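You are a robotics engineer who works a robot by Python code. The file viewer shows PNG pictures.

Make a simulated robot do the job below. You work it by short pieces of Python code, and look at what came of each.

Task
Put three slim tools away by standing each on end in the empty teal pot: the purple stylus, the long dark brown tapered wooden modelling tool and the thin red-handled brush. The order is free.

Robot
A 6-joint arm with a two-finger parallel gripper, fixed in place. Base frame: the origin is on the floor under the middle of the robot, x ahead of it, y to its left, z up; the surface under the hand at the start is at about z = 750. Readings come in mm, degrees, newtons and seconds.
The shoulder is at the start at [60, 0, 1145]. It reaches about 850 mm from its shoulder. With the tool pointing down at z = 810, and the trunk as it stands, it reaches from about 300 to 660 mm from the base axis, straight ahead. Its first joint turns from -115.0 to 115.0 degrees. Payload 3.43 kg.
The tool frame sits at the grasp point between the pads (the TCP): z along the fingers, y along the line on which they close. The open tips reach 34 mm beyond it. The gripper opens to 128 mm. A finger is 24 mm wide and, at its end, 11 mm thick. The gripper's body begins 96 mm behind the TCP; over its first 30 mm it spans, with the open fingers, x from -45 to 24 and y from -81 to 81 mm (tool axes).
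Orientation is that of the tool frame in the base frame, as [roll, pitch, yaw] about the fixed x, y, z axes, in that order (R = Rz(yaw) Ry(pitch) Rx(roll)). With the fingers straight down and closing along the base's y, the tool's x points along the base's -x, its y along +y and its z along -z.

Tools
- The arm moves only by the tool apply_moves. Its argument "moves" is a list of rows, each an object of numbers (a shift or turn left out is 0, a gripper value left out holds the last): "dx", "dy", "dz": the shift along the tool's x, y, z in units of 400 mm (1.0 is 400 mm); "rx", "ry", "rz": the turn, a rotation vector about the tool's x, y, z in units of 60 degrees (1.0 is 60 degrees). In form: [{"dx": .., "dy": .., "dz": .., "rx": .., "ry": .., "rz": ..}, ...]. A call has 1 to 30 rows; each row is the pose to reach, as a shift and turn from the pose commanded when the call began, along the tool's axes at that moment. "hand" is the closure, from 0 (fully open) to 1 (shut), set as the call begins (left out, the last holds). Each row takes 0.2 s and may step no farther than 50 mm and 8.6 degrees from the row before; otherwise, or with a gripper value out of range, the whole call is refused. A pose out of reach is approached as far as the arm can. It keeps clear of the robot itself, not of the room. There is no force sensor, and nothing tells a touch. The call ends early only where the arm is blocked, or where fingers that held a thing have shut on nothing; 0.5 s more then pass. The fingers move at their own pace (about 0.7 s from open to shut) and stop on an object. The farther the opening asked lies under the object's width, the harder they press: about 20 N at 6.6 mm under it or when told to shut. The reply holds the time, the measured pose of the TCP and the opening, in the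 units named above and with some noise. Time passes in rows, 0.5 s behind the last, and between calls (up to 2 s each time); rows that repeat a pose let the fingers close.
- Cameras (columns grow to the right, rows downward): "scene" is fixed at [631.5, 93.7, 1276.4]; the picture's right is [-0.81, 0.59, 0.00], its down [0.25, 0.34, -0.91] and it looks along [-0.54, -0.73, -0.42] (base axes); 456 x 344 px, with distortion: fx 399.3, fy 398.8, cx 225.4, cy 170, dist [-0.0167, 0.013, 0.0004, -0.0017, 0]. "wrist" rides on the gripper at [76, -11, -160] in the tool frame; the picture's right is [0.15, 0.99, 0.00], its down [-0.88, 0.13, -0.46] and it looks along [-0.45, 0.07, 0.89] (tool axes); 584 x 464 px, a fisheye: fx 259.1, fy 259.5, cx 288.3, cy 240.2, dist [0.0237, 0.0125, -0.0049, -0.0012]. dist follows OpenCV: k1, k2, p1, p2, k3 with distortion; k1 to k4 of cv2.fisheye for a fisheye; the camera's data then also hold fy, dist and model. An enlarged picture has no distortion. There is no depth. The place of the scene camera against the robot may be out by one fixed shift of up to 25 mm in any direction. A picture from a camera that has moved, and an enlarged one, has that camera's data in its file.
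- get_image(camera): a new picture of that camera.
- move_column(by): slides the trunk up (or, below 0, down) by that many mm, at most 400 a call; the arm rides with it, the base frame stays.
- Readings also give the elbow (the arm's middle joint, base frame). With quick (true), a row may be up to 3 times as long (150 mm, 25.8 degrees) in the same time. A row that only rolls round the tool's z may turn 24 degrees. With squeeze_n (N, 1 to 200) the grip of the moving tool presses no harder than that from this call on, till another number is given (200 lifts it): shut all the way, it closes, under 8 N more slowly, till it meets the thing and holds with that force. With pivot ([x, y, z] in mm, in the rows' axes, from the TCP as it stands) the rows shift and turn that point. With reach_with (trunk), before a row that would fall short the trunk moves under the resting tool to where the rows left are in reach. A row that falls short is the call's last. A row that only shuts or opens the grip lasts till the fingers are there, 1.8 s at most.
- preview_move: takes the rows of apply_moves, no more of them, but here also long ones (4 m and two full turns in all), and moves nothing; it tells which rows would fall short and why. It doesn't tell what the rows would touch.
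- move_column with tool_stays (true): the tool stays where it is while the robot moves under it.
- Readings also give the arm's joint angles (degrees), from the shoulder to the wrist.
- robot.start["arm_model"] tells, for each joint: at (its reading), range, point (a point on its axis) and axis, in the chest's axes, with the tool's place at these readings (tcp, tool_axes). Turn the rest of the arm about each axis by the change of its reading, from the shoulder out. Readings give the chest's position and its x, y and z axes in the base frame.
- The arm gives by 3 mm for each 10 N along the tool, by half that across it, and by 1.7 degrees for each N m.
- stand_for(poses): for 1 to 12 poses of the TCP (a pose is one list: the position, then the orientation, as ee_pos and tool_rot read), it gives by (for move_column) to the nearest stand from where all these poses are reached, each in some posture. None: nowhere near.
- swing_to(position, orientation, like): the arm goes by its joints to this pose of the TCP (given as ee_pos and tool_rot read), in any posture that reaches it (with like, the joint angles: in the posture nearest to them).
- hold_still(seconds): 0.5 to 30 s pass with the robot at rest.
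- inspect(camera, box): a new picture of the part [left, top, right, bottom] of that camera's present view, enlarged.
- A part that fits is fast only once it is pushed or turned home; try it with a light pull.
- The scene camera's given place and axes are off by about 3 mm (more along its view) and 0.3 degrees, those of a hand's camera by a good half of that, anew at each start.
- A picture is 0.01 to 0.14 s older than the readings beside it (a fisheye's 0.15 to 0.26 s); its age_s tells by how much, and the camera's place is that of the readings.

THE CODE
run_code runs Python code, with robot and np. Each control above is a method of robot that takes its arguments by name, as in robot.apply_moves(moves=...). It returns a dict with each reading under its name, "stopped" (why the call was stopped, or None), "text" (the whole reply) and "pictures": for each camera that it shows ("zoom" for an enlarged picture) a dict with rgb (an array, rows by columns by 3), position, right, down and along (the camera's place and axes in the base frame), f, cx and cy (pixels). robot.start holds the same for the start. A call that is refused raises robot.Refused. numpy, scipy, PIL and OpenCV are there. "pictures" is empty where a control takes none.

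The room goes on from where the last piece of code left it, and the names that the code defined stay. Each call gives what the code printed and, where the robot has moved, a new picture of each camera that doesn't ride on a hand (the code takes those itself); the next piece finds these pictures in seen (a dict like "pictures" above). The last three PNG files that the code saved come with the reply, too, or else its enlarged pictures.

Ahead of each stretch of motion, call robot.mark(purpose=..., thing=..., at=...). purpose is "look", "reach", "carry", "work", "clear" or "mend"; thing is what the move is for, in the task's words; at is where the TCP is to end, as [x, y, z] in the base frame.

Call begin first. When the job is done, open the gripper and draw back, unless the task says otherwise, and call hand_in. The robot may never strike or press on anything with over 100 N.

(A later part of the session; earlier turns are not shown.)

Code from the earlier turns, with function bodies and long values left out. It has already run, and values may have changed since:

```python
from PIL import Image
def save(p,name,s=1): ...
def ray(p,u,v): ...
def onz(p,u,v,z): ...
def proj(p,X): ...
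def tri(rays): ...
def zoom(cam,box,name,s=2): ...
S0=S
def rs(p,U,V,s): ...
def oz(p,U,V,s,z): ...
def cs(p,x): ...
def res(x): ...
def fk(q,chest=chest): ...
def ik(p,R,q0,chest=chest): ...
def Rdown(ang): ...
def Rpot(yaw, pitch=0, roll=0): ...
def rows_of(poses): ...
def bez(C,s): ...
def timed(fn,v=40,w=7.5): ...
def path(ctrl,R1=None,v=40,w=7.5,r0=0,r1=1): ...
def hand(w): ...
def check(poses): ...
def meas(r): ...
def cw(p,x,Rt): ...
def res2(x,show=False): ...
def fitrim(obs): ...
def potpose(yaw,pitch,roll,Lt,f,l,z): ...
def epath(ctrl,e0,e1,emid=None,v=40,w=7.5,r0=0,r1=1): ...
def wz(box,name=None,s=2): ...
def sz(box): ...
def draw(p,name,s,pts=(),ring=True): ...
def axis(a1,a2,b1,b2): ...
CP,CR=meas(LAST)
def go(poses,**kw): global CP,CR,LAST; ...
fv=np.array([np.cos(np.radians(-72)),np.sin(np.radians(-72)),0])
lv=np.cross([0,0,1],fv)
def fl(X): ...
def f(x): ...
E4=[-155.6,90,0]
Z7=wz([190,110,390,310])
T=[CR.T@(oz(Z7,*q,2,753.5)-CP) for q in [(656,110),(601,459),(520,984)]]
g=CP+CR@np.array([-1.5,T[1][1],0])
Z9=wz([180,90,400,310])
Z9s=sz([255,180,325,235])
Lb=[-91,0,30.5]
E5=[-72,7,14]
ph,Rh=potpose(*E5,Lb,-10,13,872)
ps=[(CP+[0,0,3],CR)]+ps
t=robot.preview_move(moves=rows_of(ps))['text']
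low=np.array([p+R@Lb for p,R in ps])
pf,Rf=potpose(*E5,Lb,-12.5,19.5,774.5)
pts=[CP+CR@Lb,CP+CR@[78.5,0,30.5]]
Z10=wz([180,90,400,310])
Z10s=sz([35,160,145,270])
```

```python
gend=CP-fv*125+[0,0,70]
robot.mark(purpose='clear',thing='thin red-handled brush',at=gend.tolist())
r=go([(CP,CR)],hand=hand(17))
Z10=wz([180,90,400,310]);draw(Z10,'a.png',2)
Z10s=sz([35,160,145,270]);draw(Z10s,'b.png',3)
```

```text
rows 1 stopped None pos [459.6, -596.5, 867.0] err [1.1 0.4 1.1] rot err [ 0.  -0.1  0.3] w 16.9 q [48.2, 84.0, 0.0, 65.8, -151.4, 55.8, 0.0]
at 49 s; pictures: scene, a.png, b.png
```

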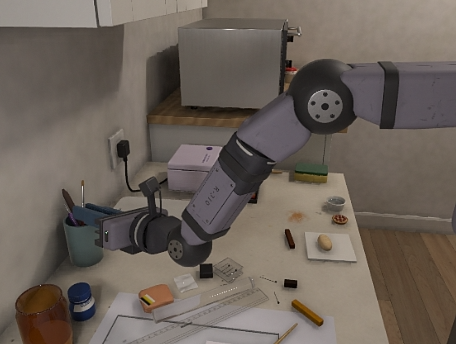

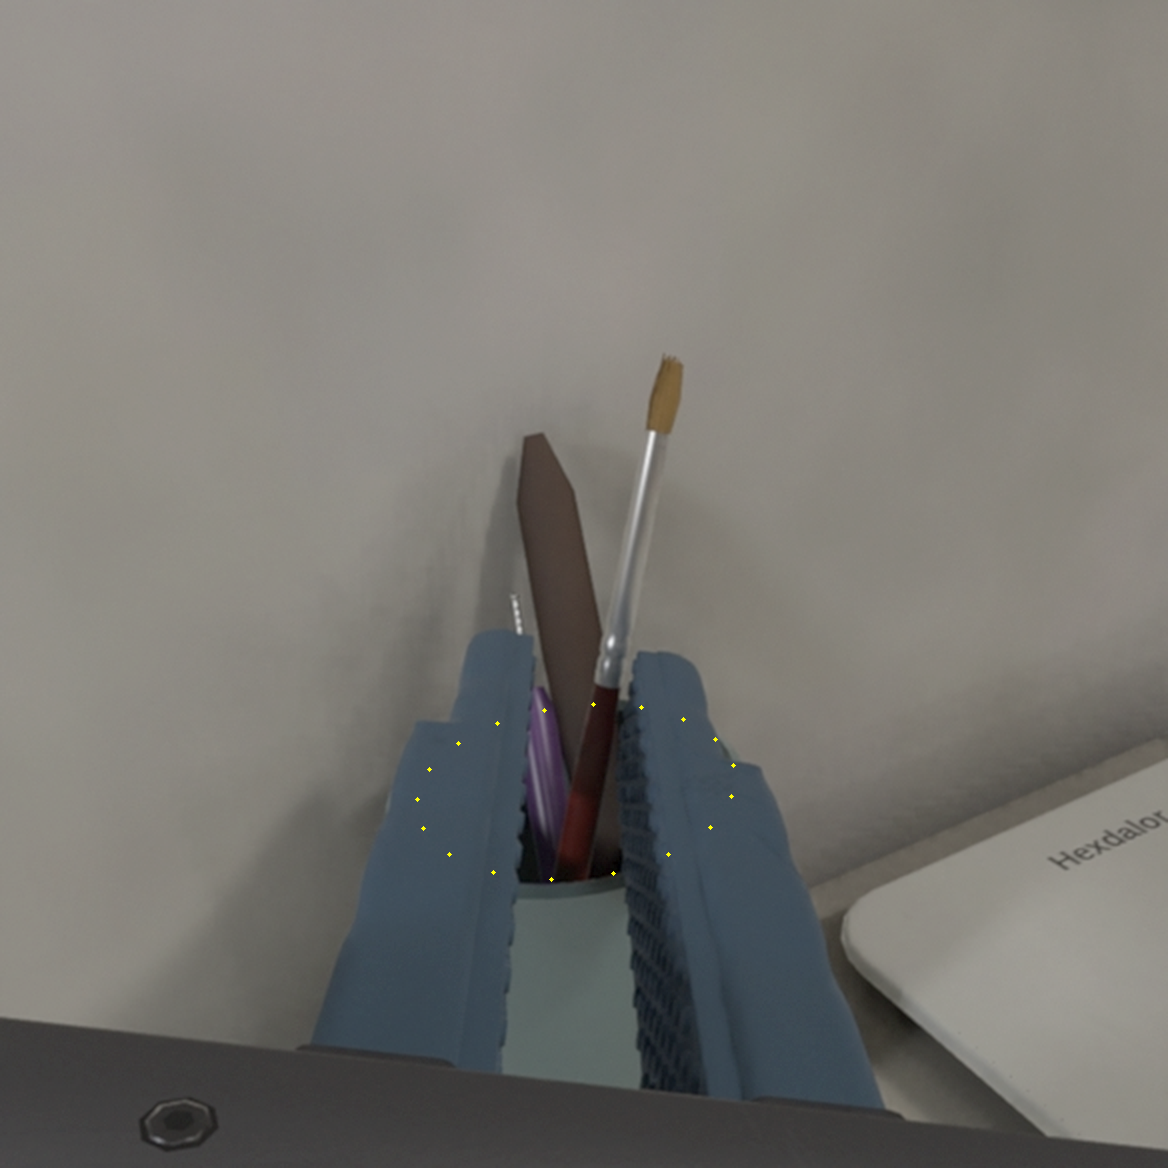

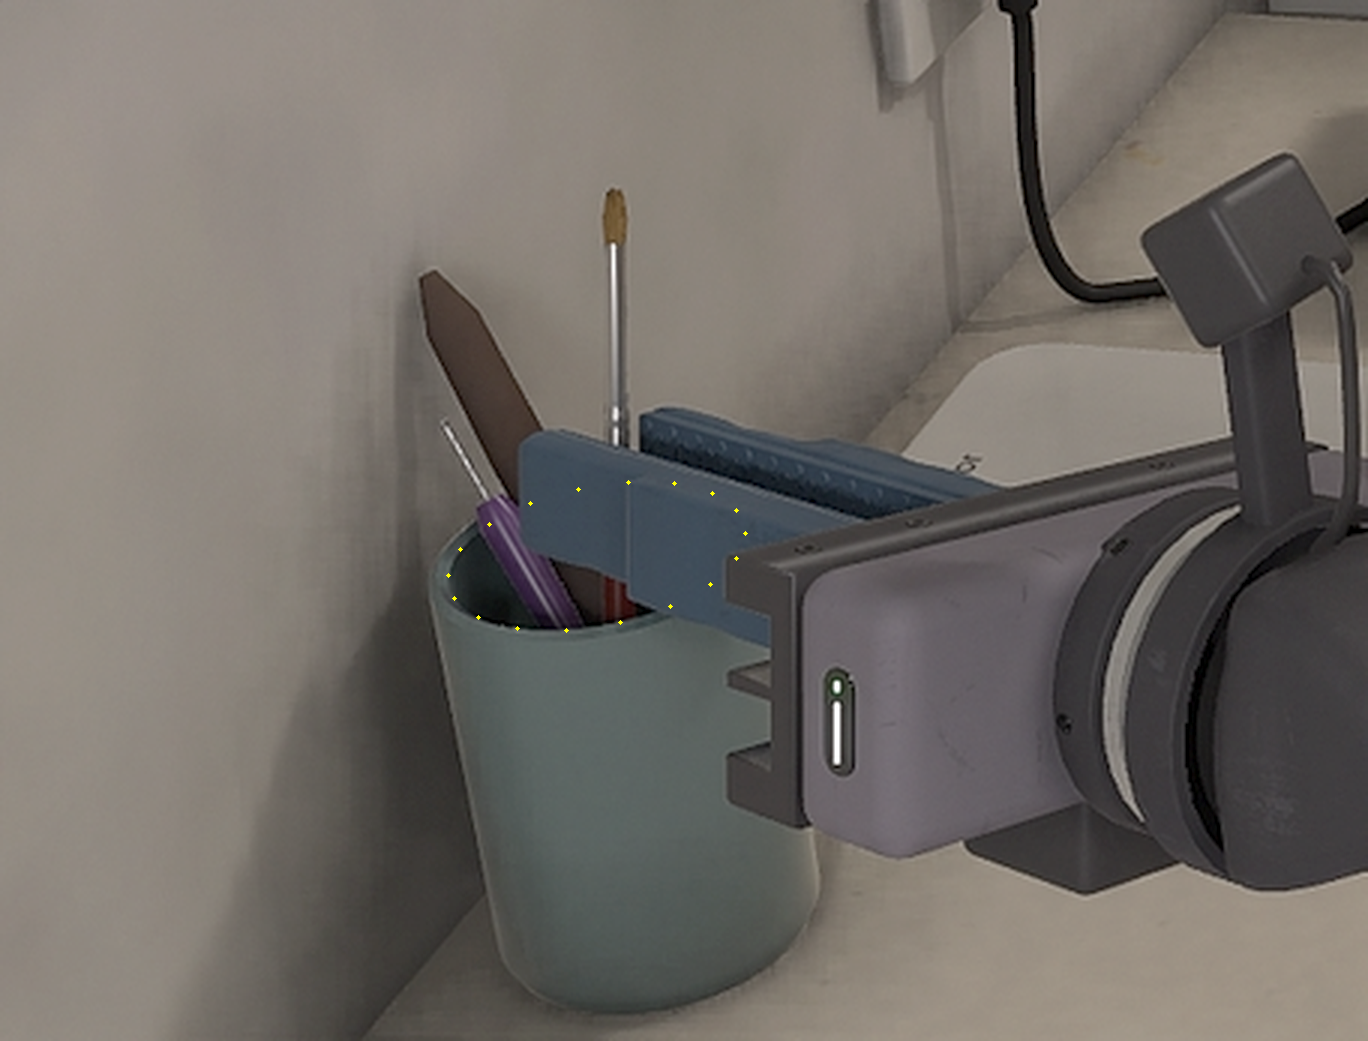

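```python
g=CP-fv*48-lv*5+[0,0,22]
go(path([CP-fv*14-lv*5+[0,0,8],g],v=24))
Z10=wz([180,110,400,330]);draw(Z10,'c.png',2)
go(path([gend],v=36),hand=0,squeeze_n=200)
Z11=wz([220,160,370,310]);draw(Z11,'a.png',2)
Z11s=sz([35,160,145,270]);draw(Z11s,'b.png',3)
```

```text
rows 5 stopped None pos [439.4, -551.4, 888.1] err [0.4 1.4 0.2] rot err [ 0.  -0.1  0.2] w 16.9 q [46.4, 74.7, 0.0, 84.7, -151.9, 64.5, 4.4]
rows 5 stopped None pos [418.8, -476.1, 937.1] err [-1.1  2.   1.2] rot err [ 0.3 -0.1 -0. ] w 128.0 q [40.4, 61.0, 0.0, 107.7, -147.1, 73.3, 7.9]
at 51 s; pictures: scene, c.png, a.png, b.png
```

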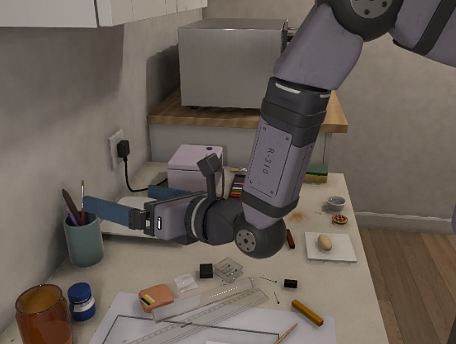

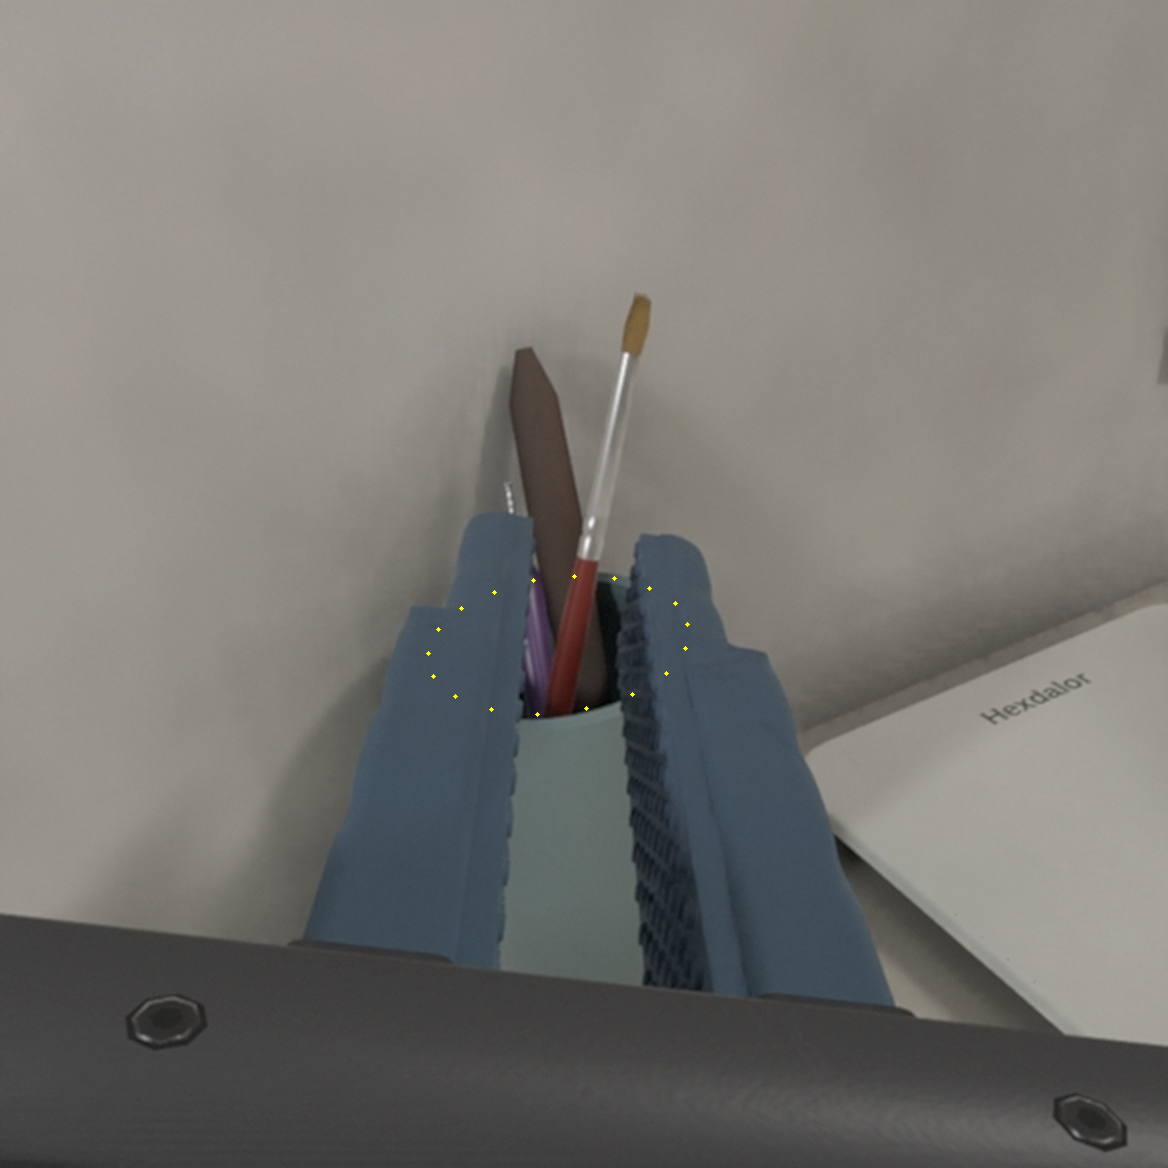

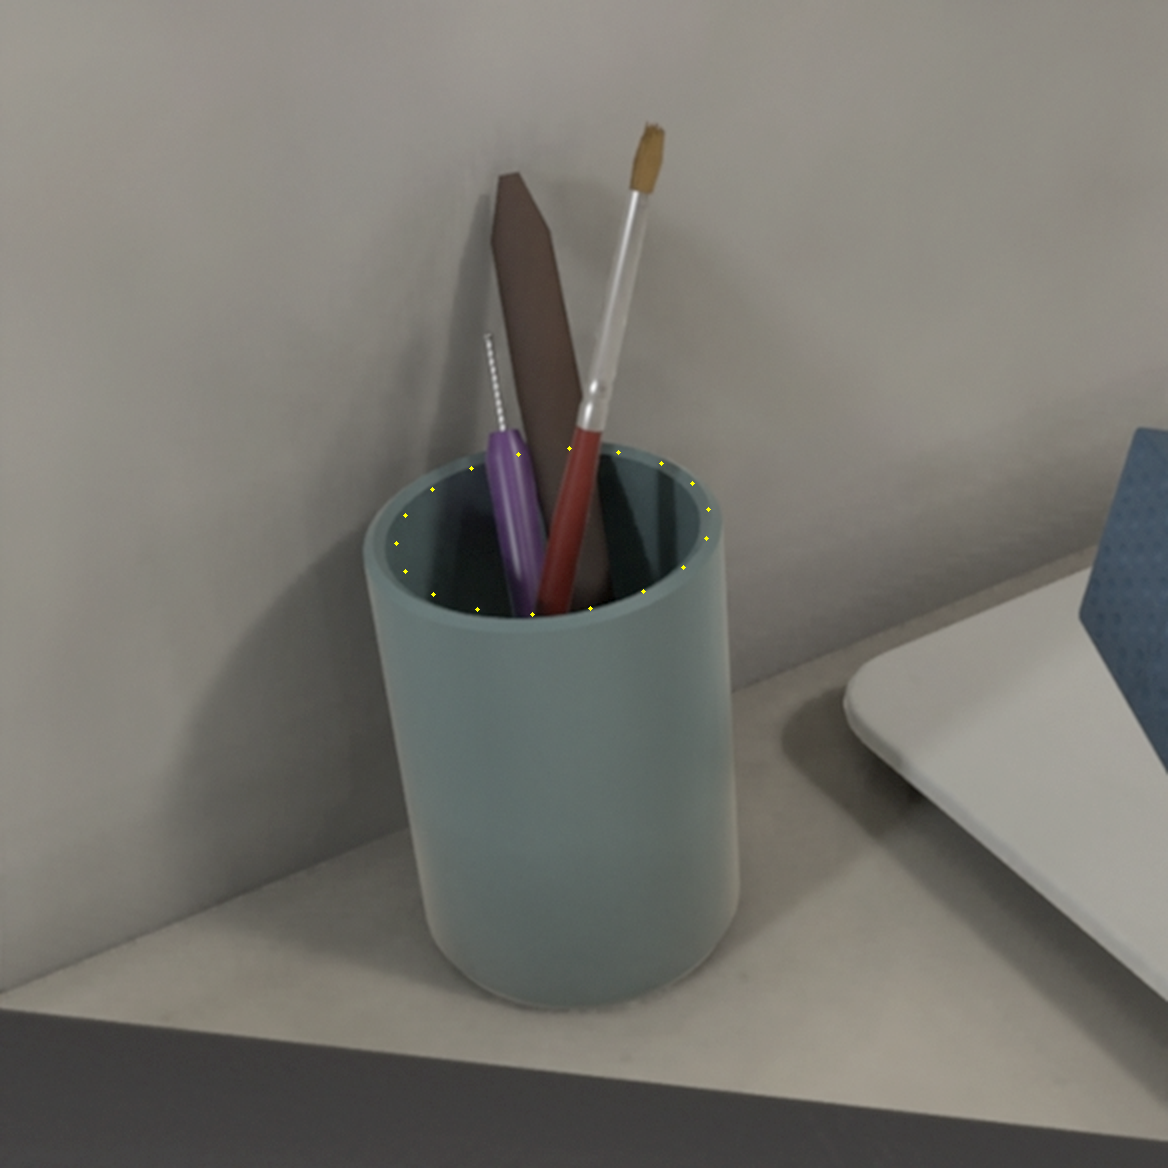

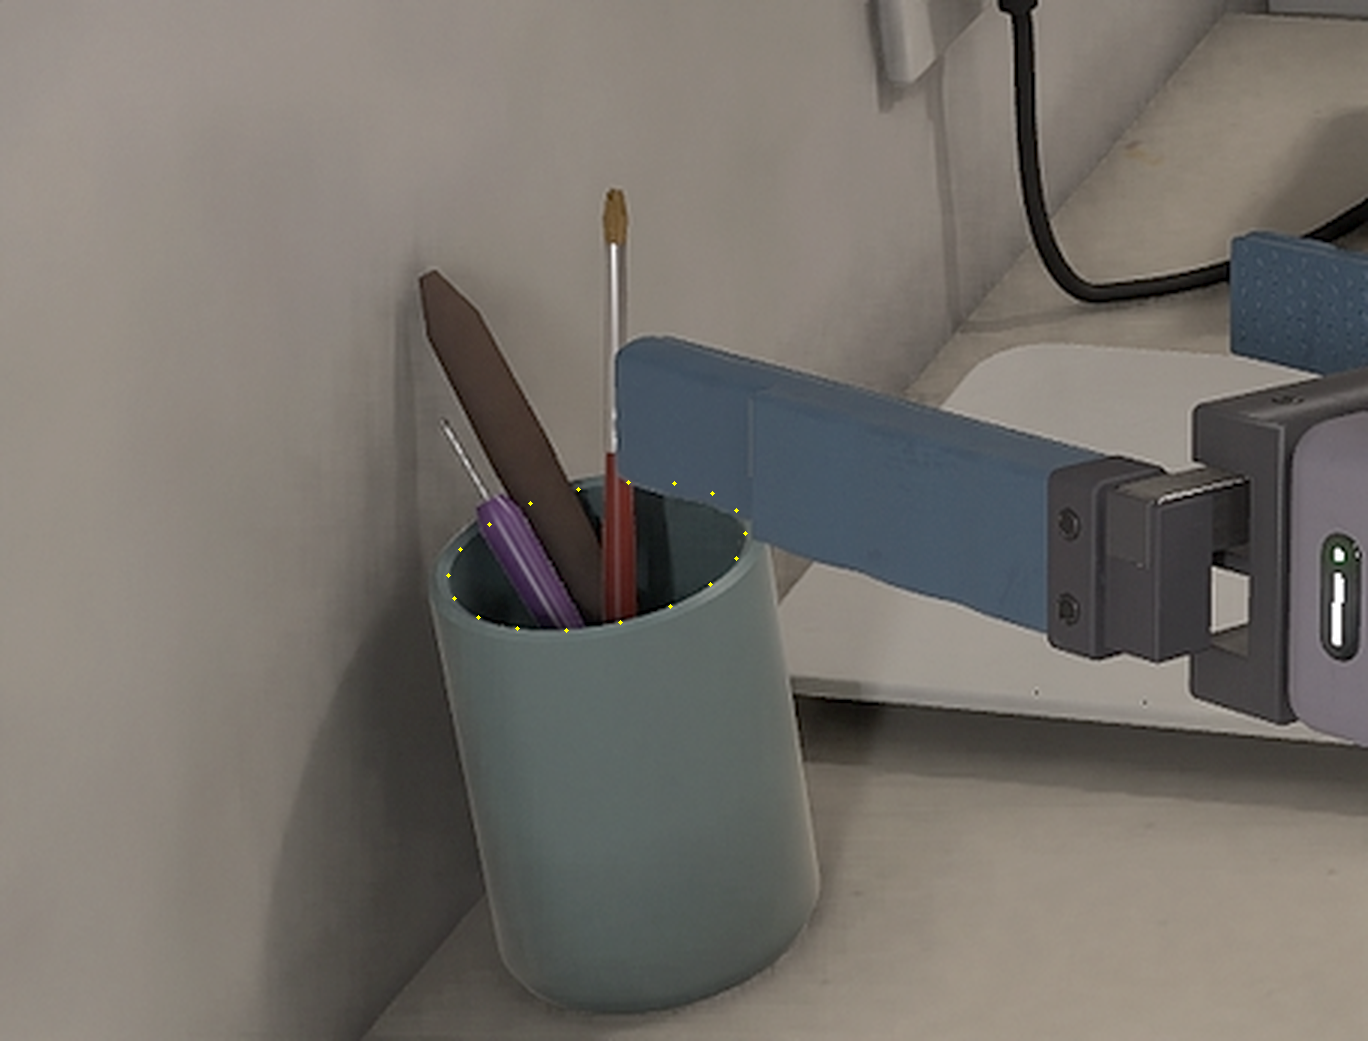

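```python
for n,L,w1_,w2_,s1_,s2_ in [('brush',169.5,(654,124),(555,605),(615,189),(620,615)),('wood',151,(509,175),(558,390),(429,274),(535,480)),('stylus',127,(488,337),(522,540),(444,422),(555,618))]:
    X,d=axis(rs(Z11,*w1_,2),rs(Z11,*w2_,2),rs(Z11s,*s1_,3),rs(Z11s,*s2_,3));print(n,'top',fl(X),'low',fl(X-L*d),'lean',round(np.degrees(np.arccos(d[2]))))
S1=robot.get_image(camera='scene')['pictures']['scene']
im=np.vstack([S0['rgb'][140:],S1['rgb'][140:]]);Image.fromarray(im).resize((im.shape[1]*3,im.shape[0]*3),Image.LANCZOS).save('cmp.png')
```

```text
brush top [ 10.6 -24.7 918.2] low [-18.2  22.3 758. ] lean 19
wood top [ 40.7   2.4 900.6] low [ -3.8 -17.  757.6] lean 19
stylus top [ 33.1   9.6 870.8] low [-27.1   0.4 759.4] lean 29
at 51 s; pictures: cmp.png
```

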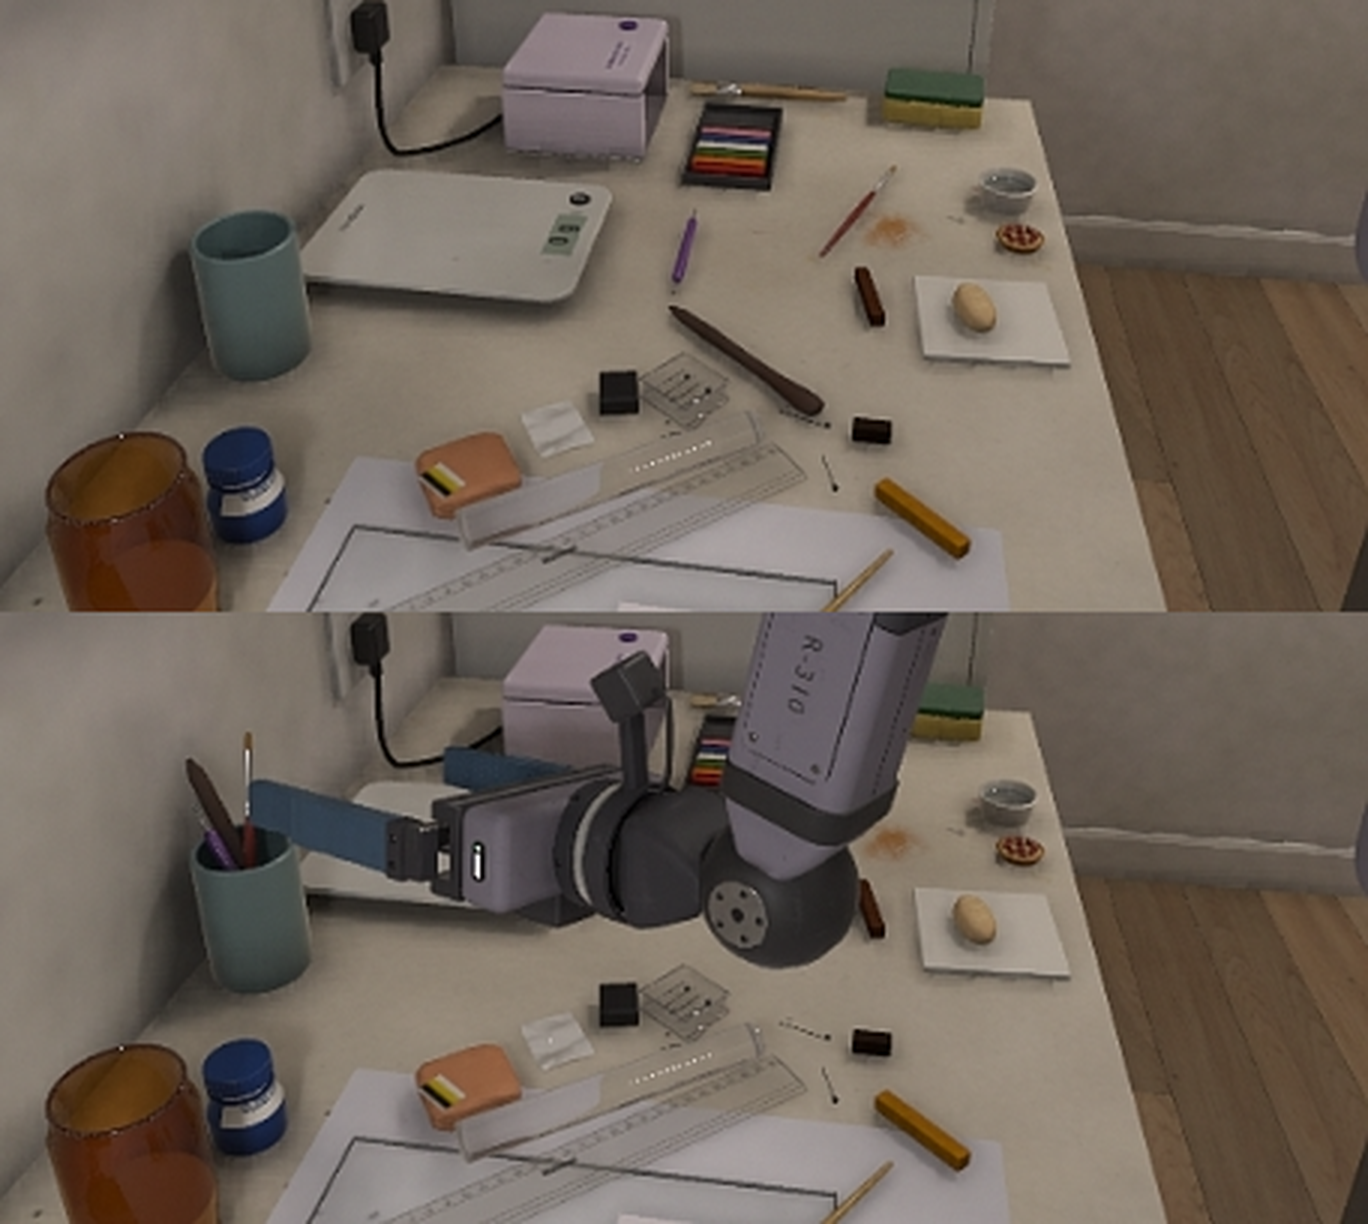

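Request:
hand_in()

```text
Handed in.
```

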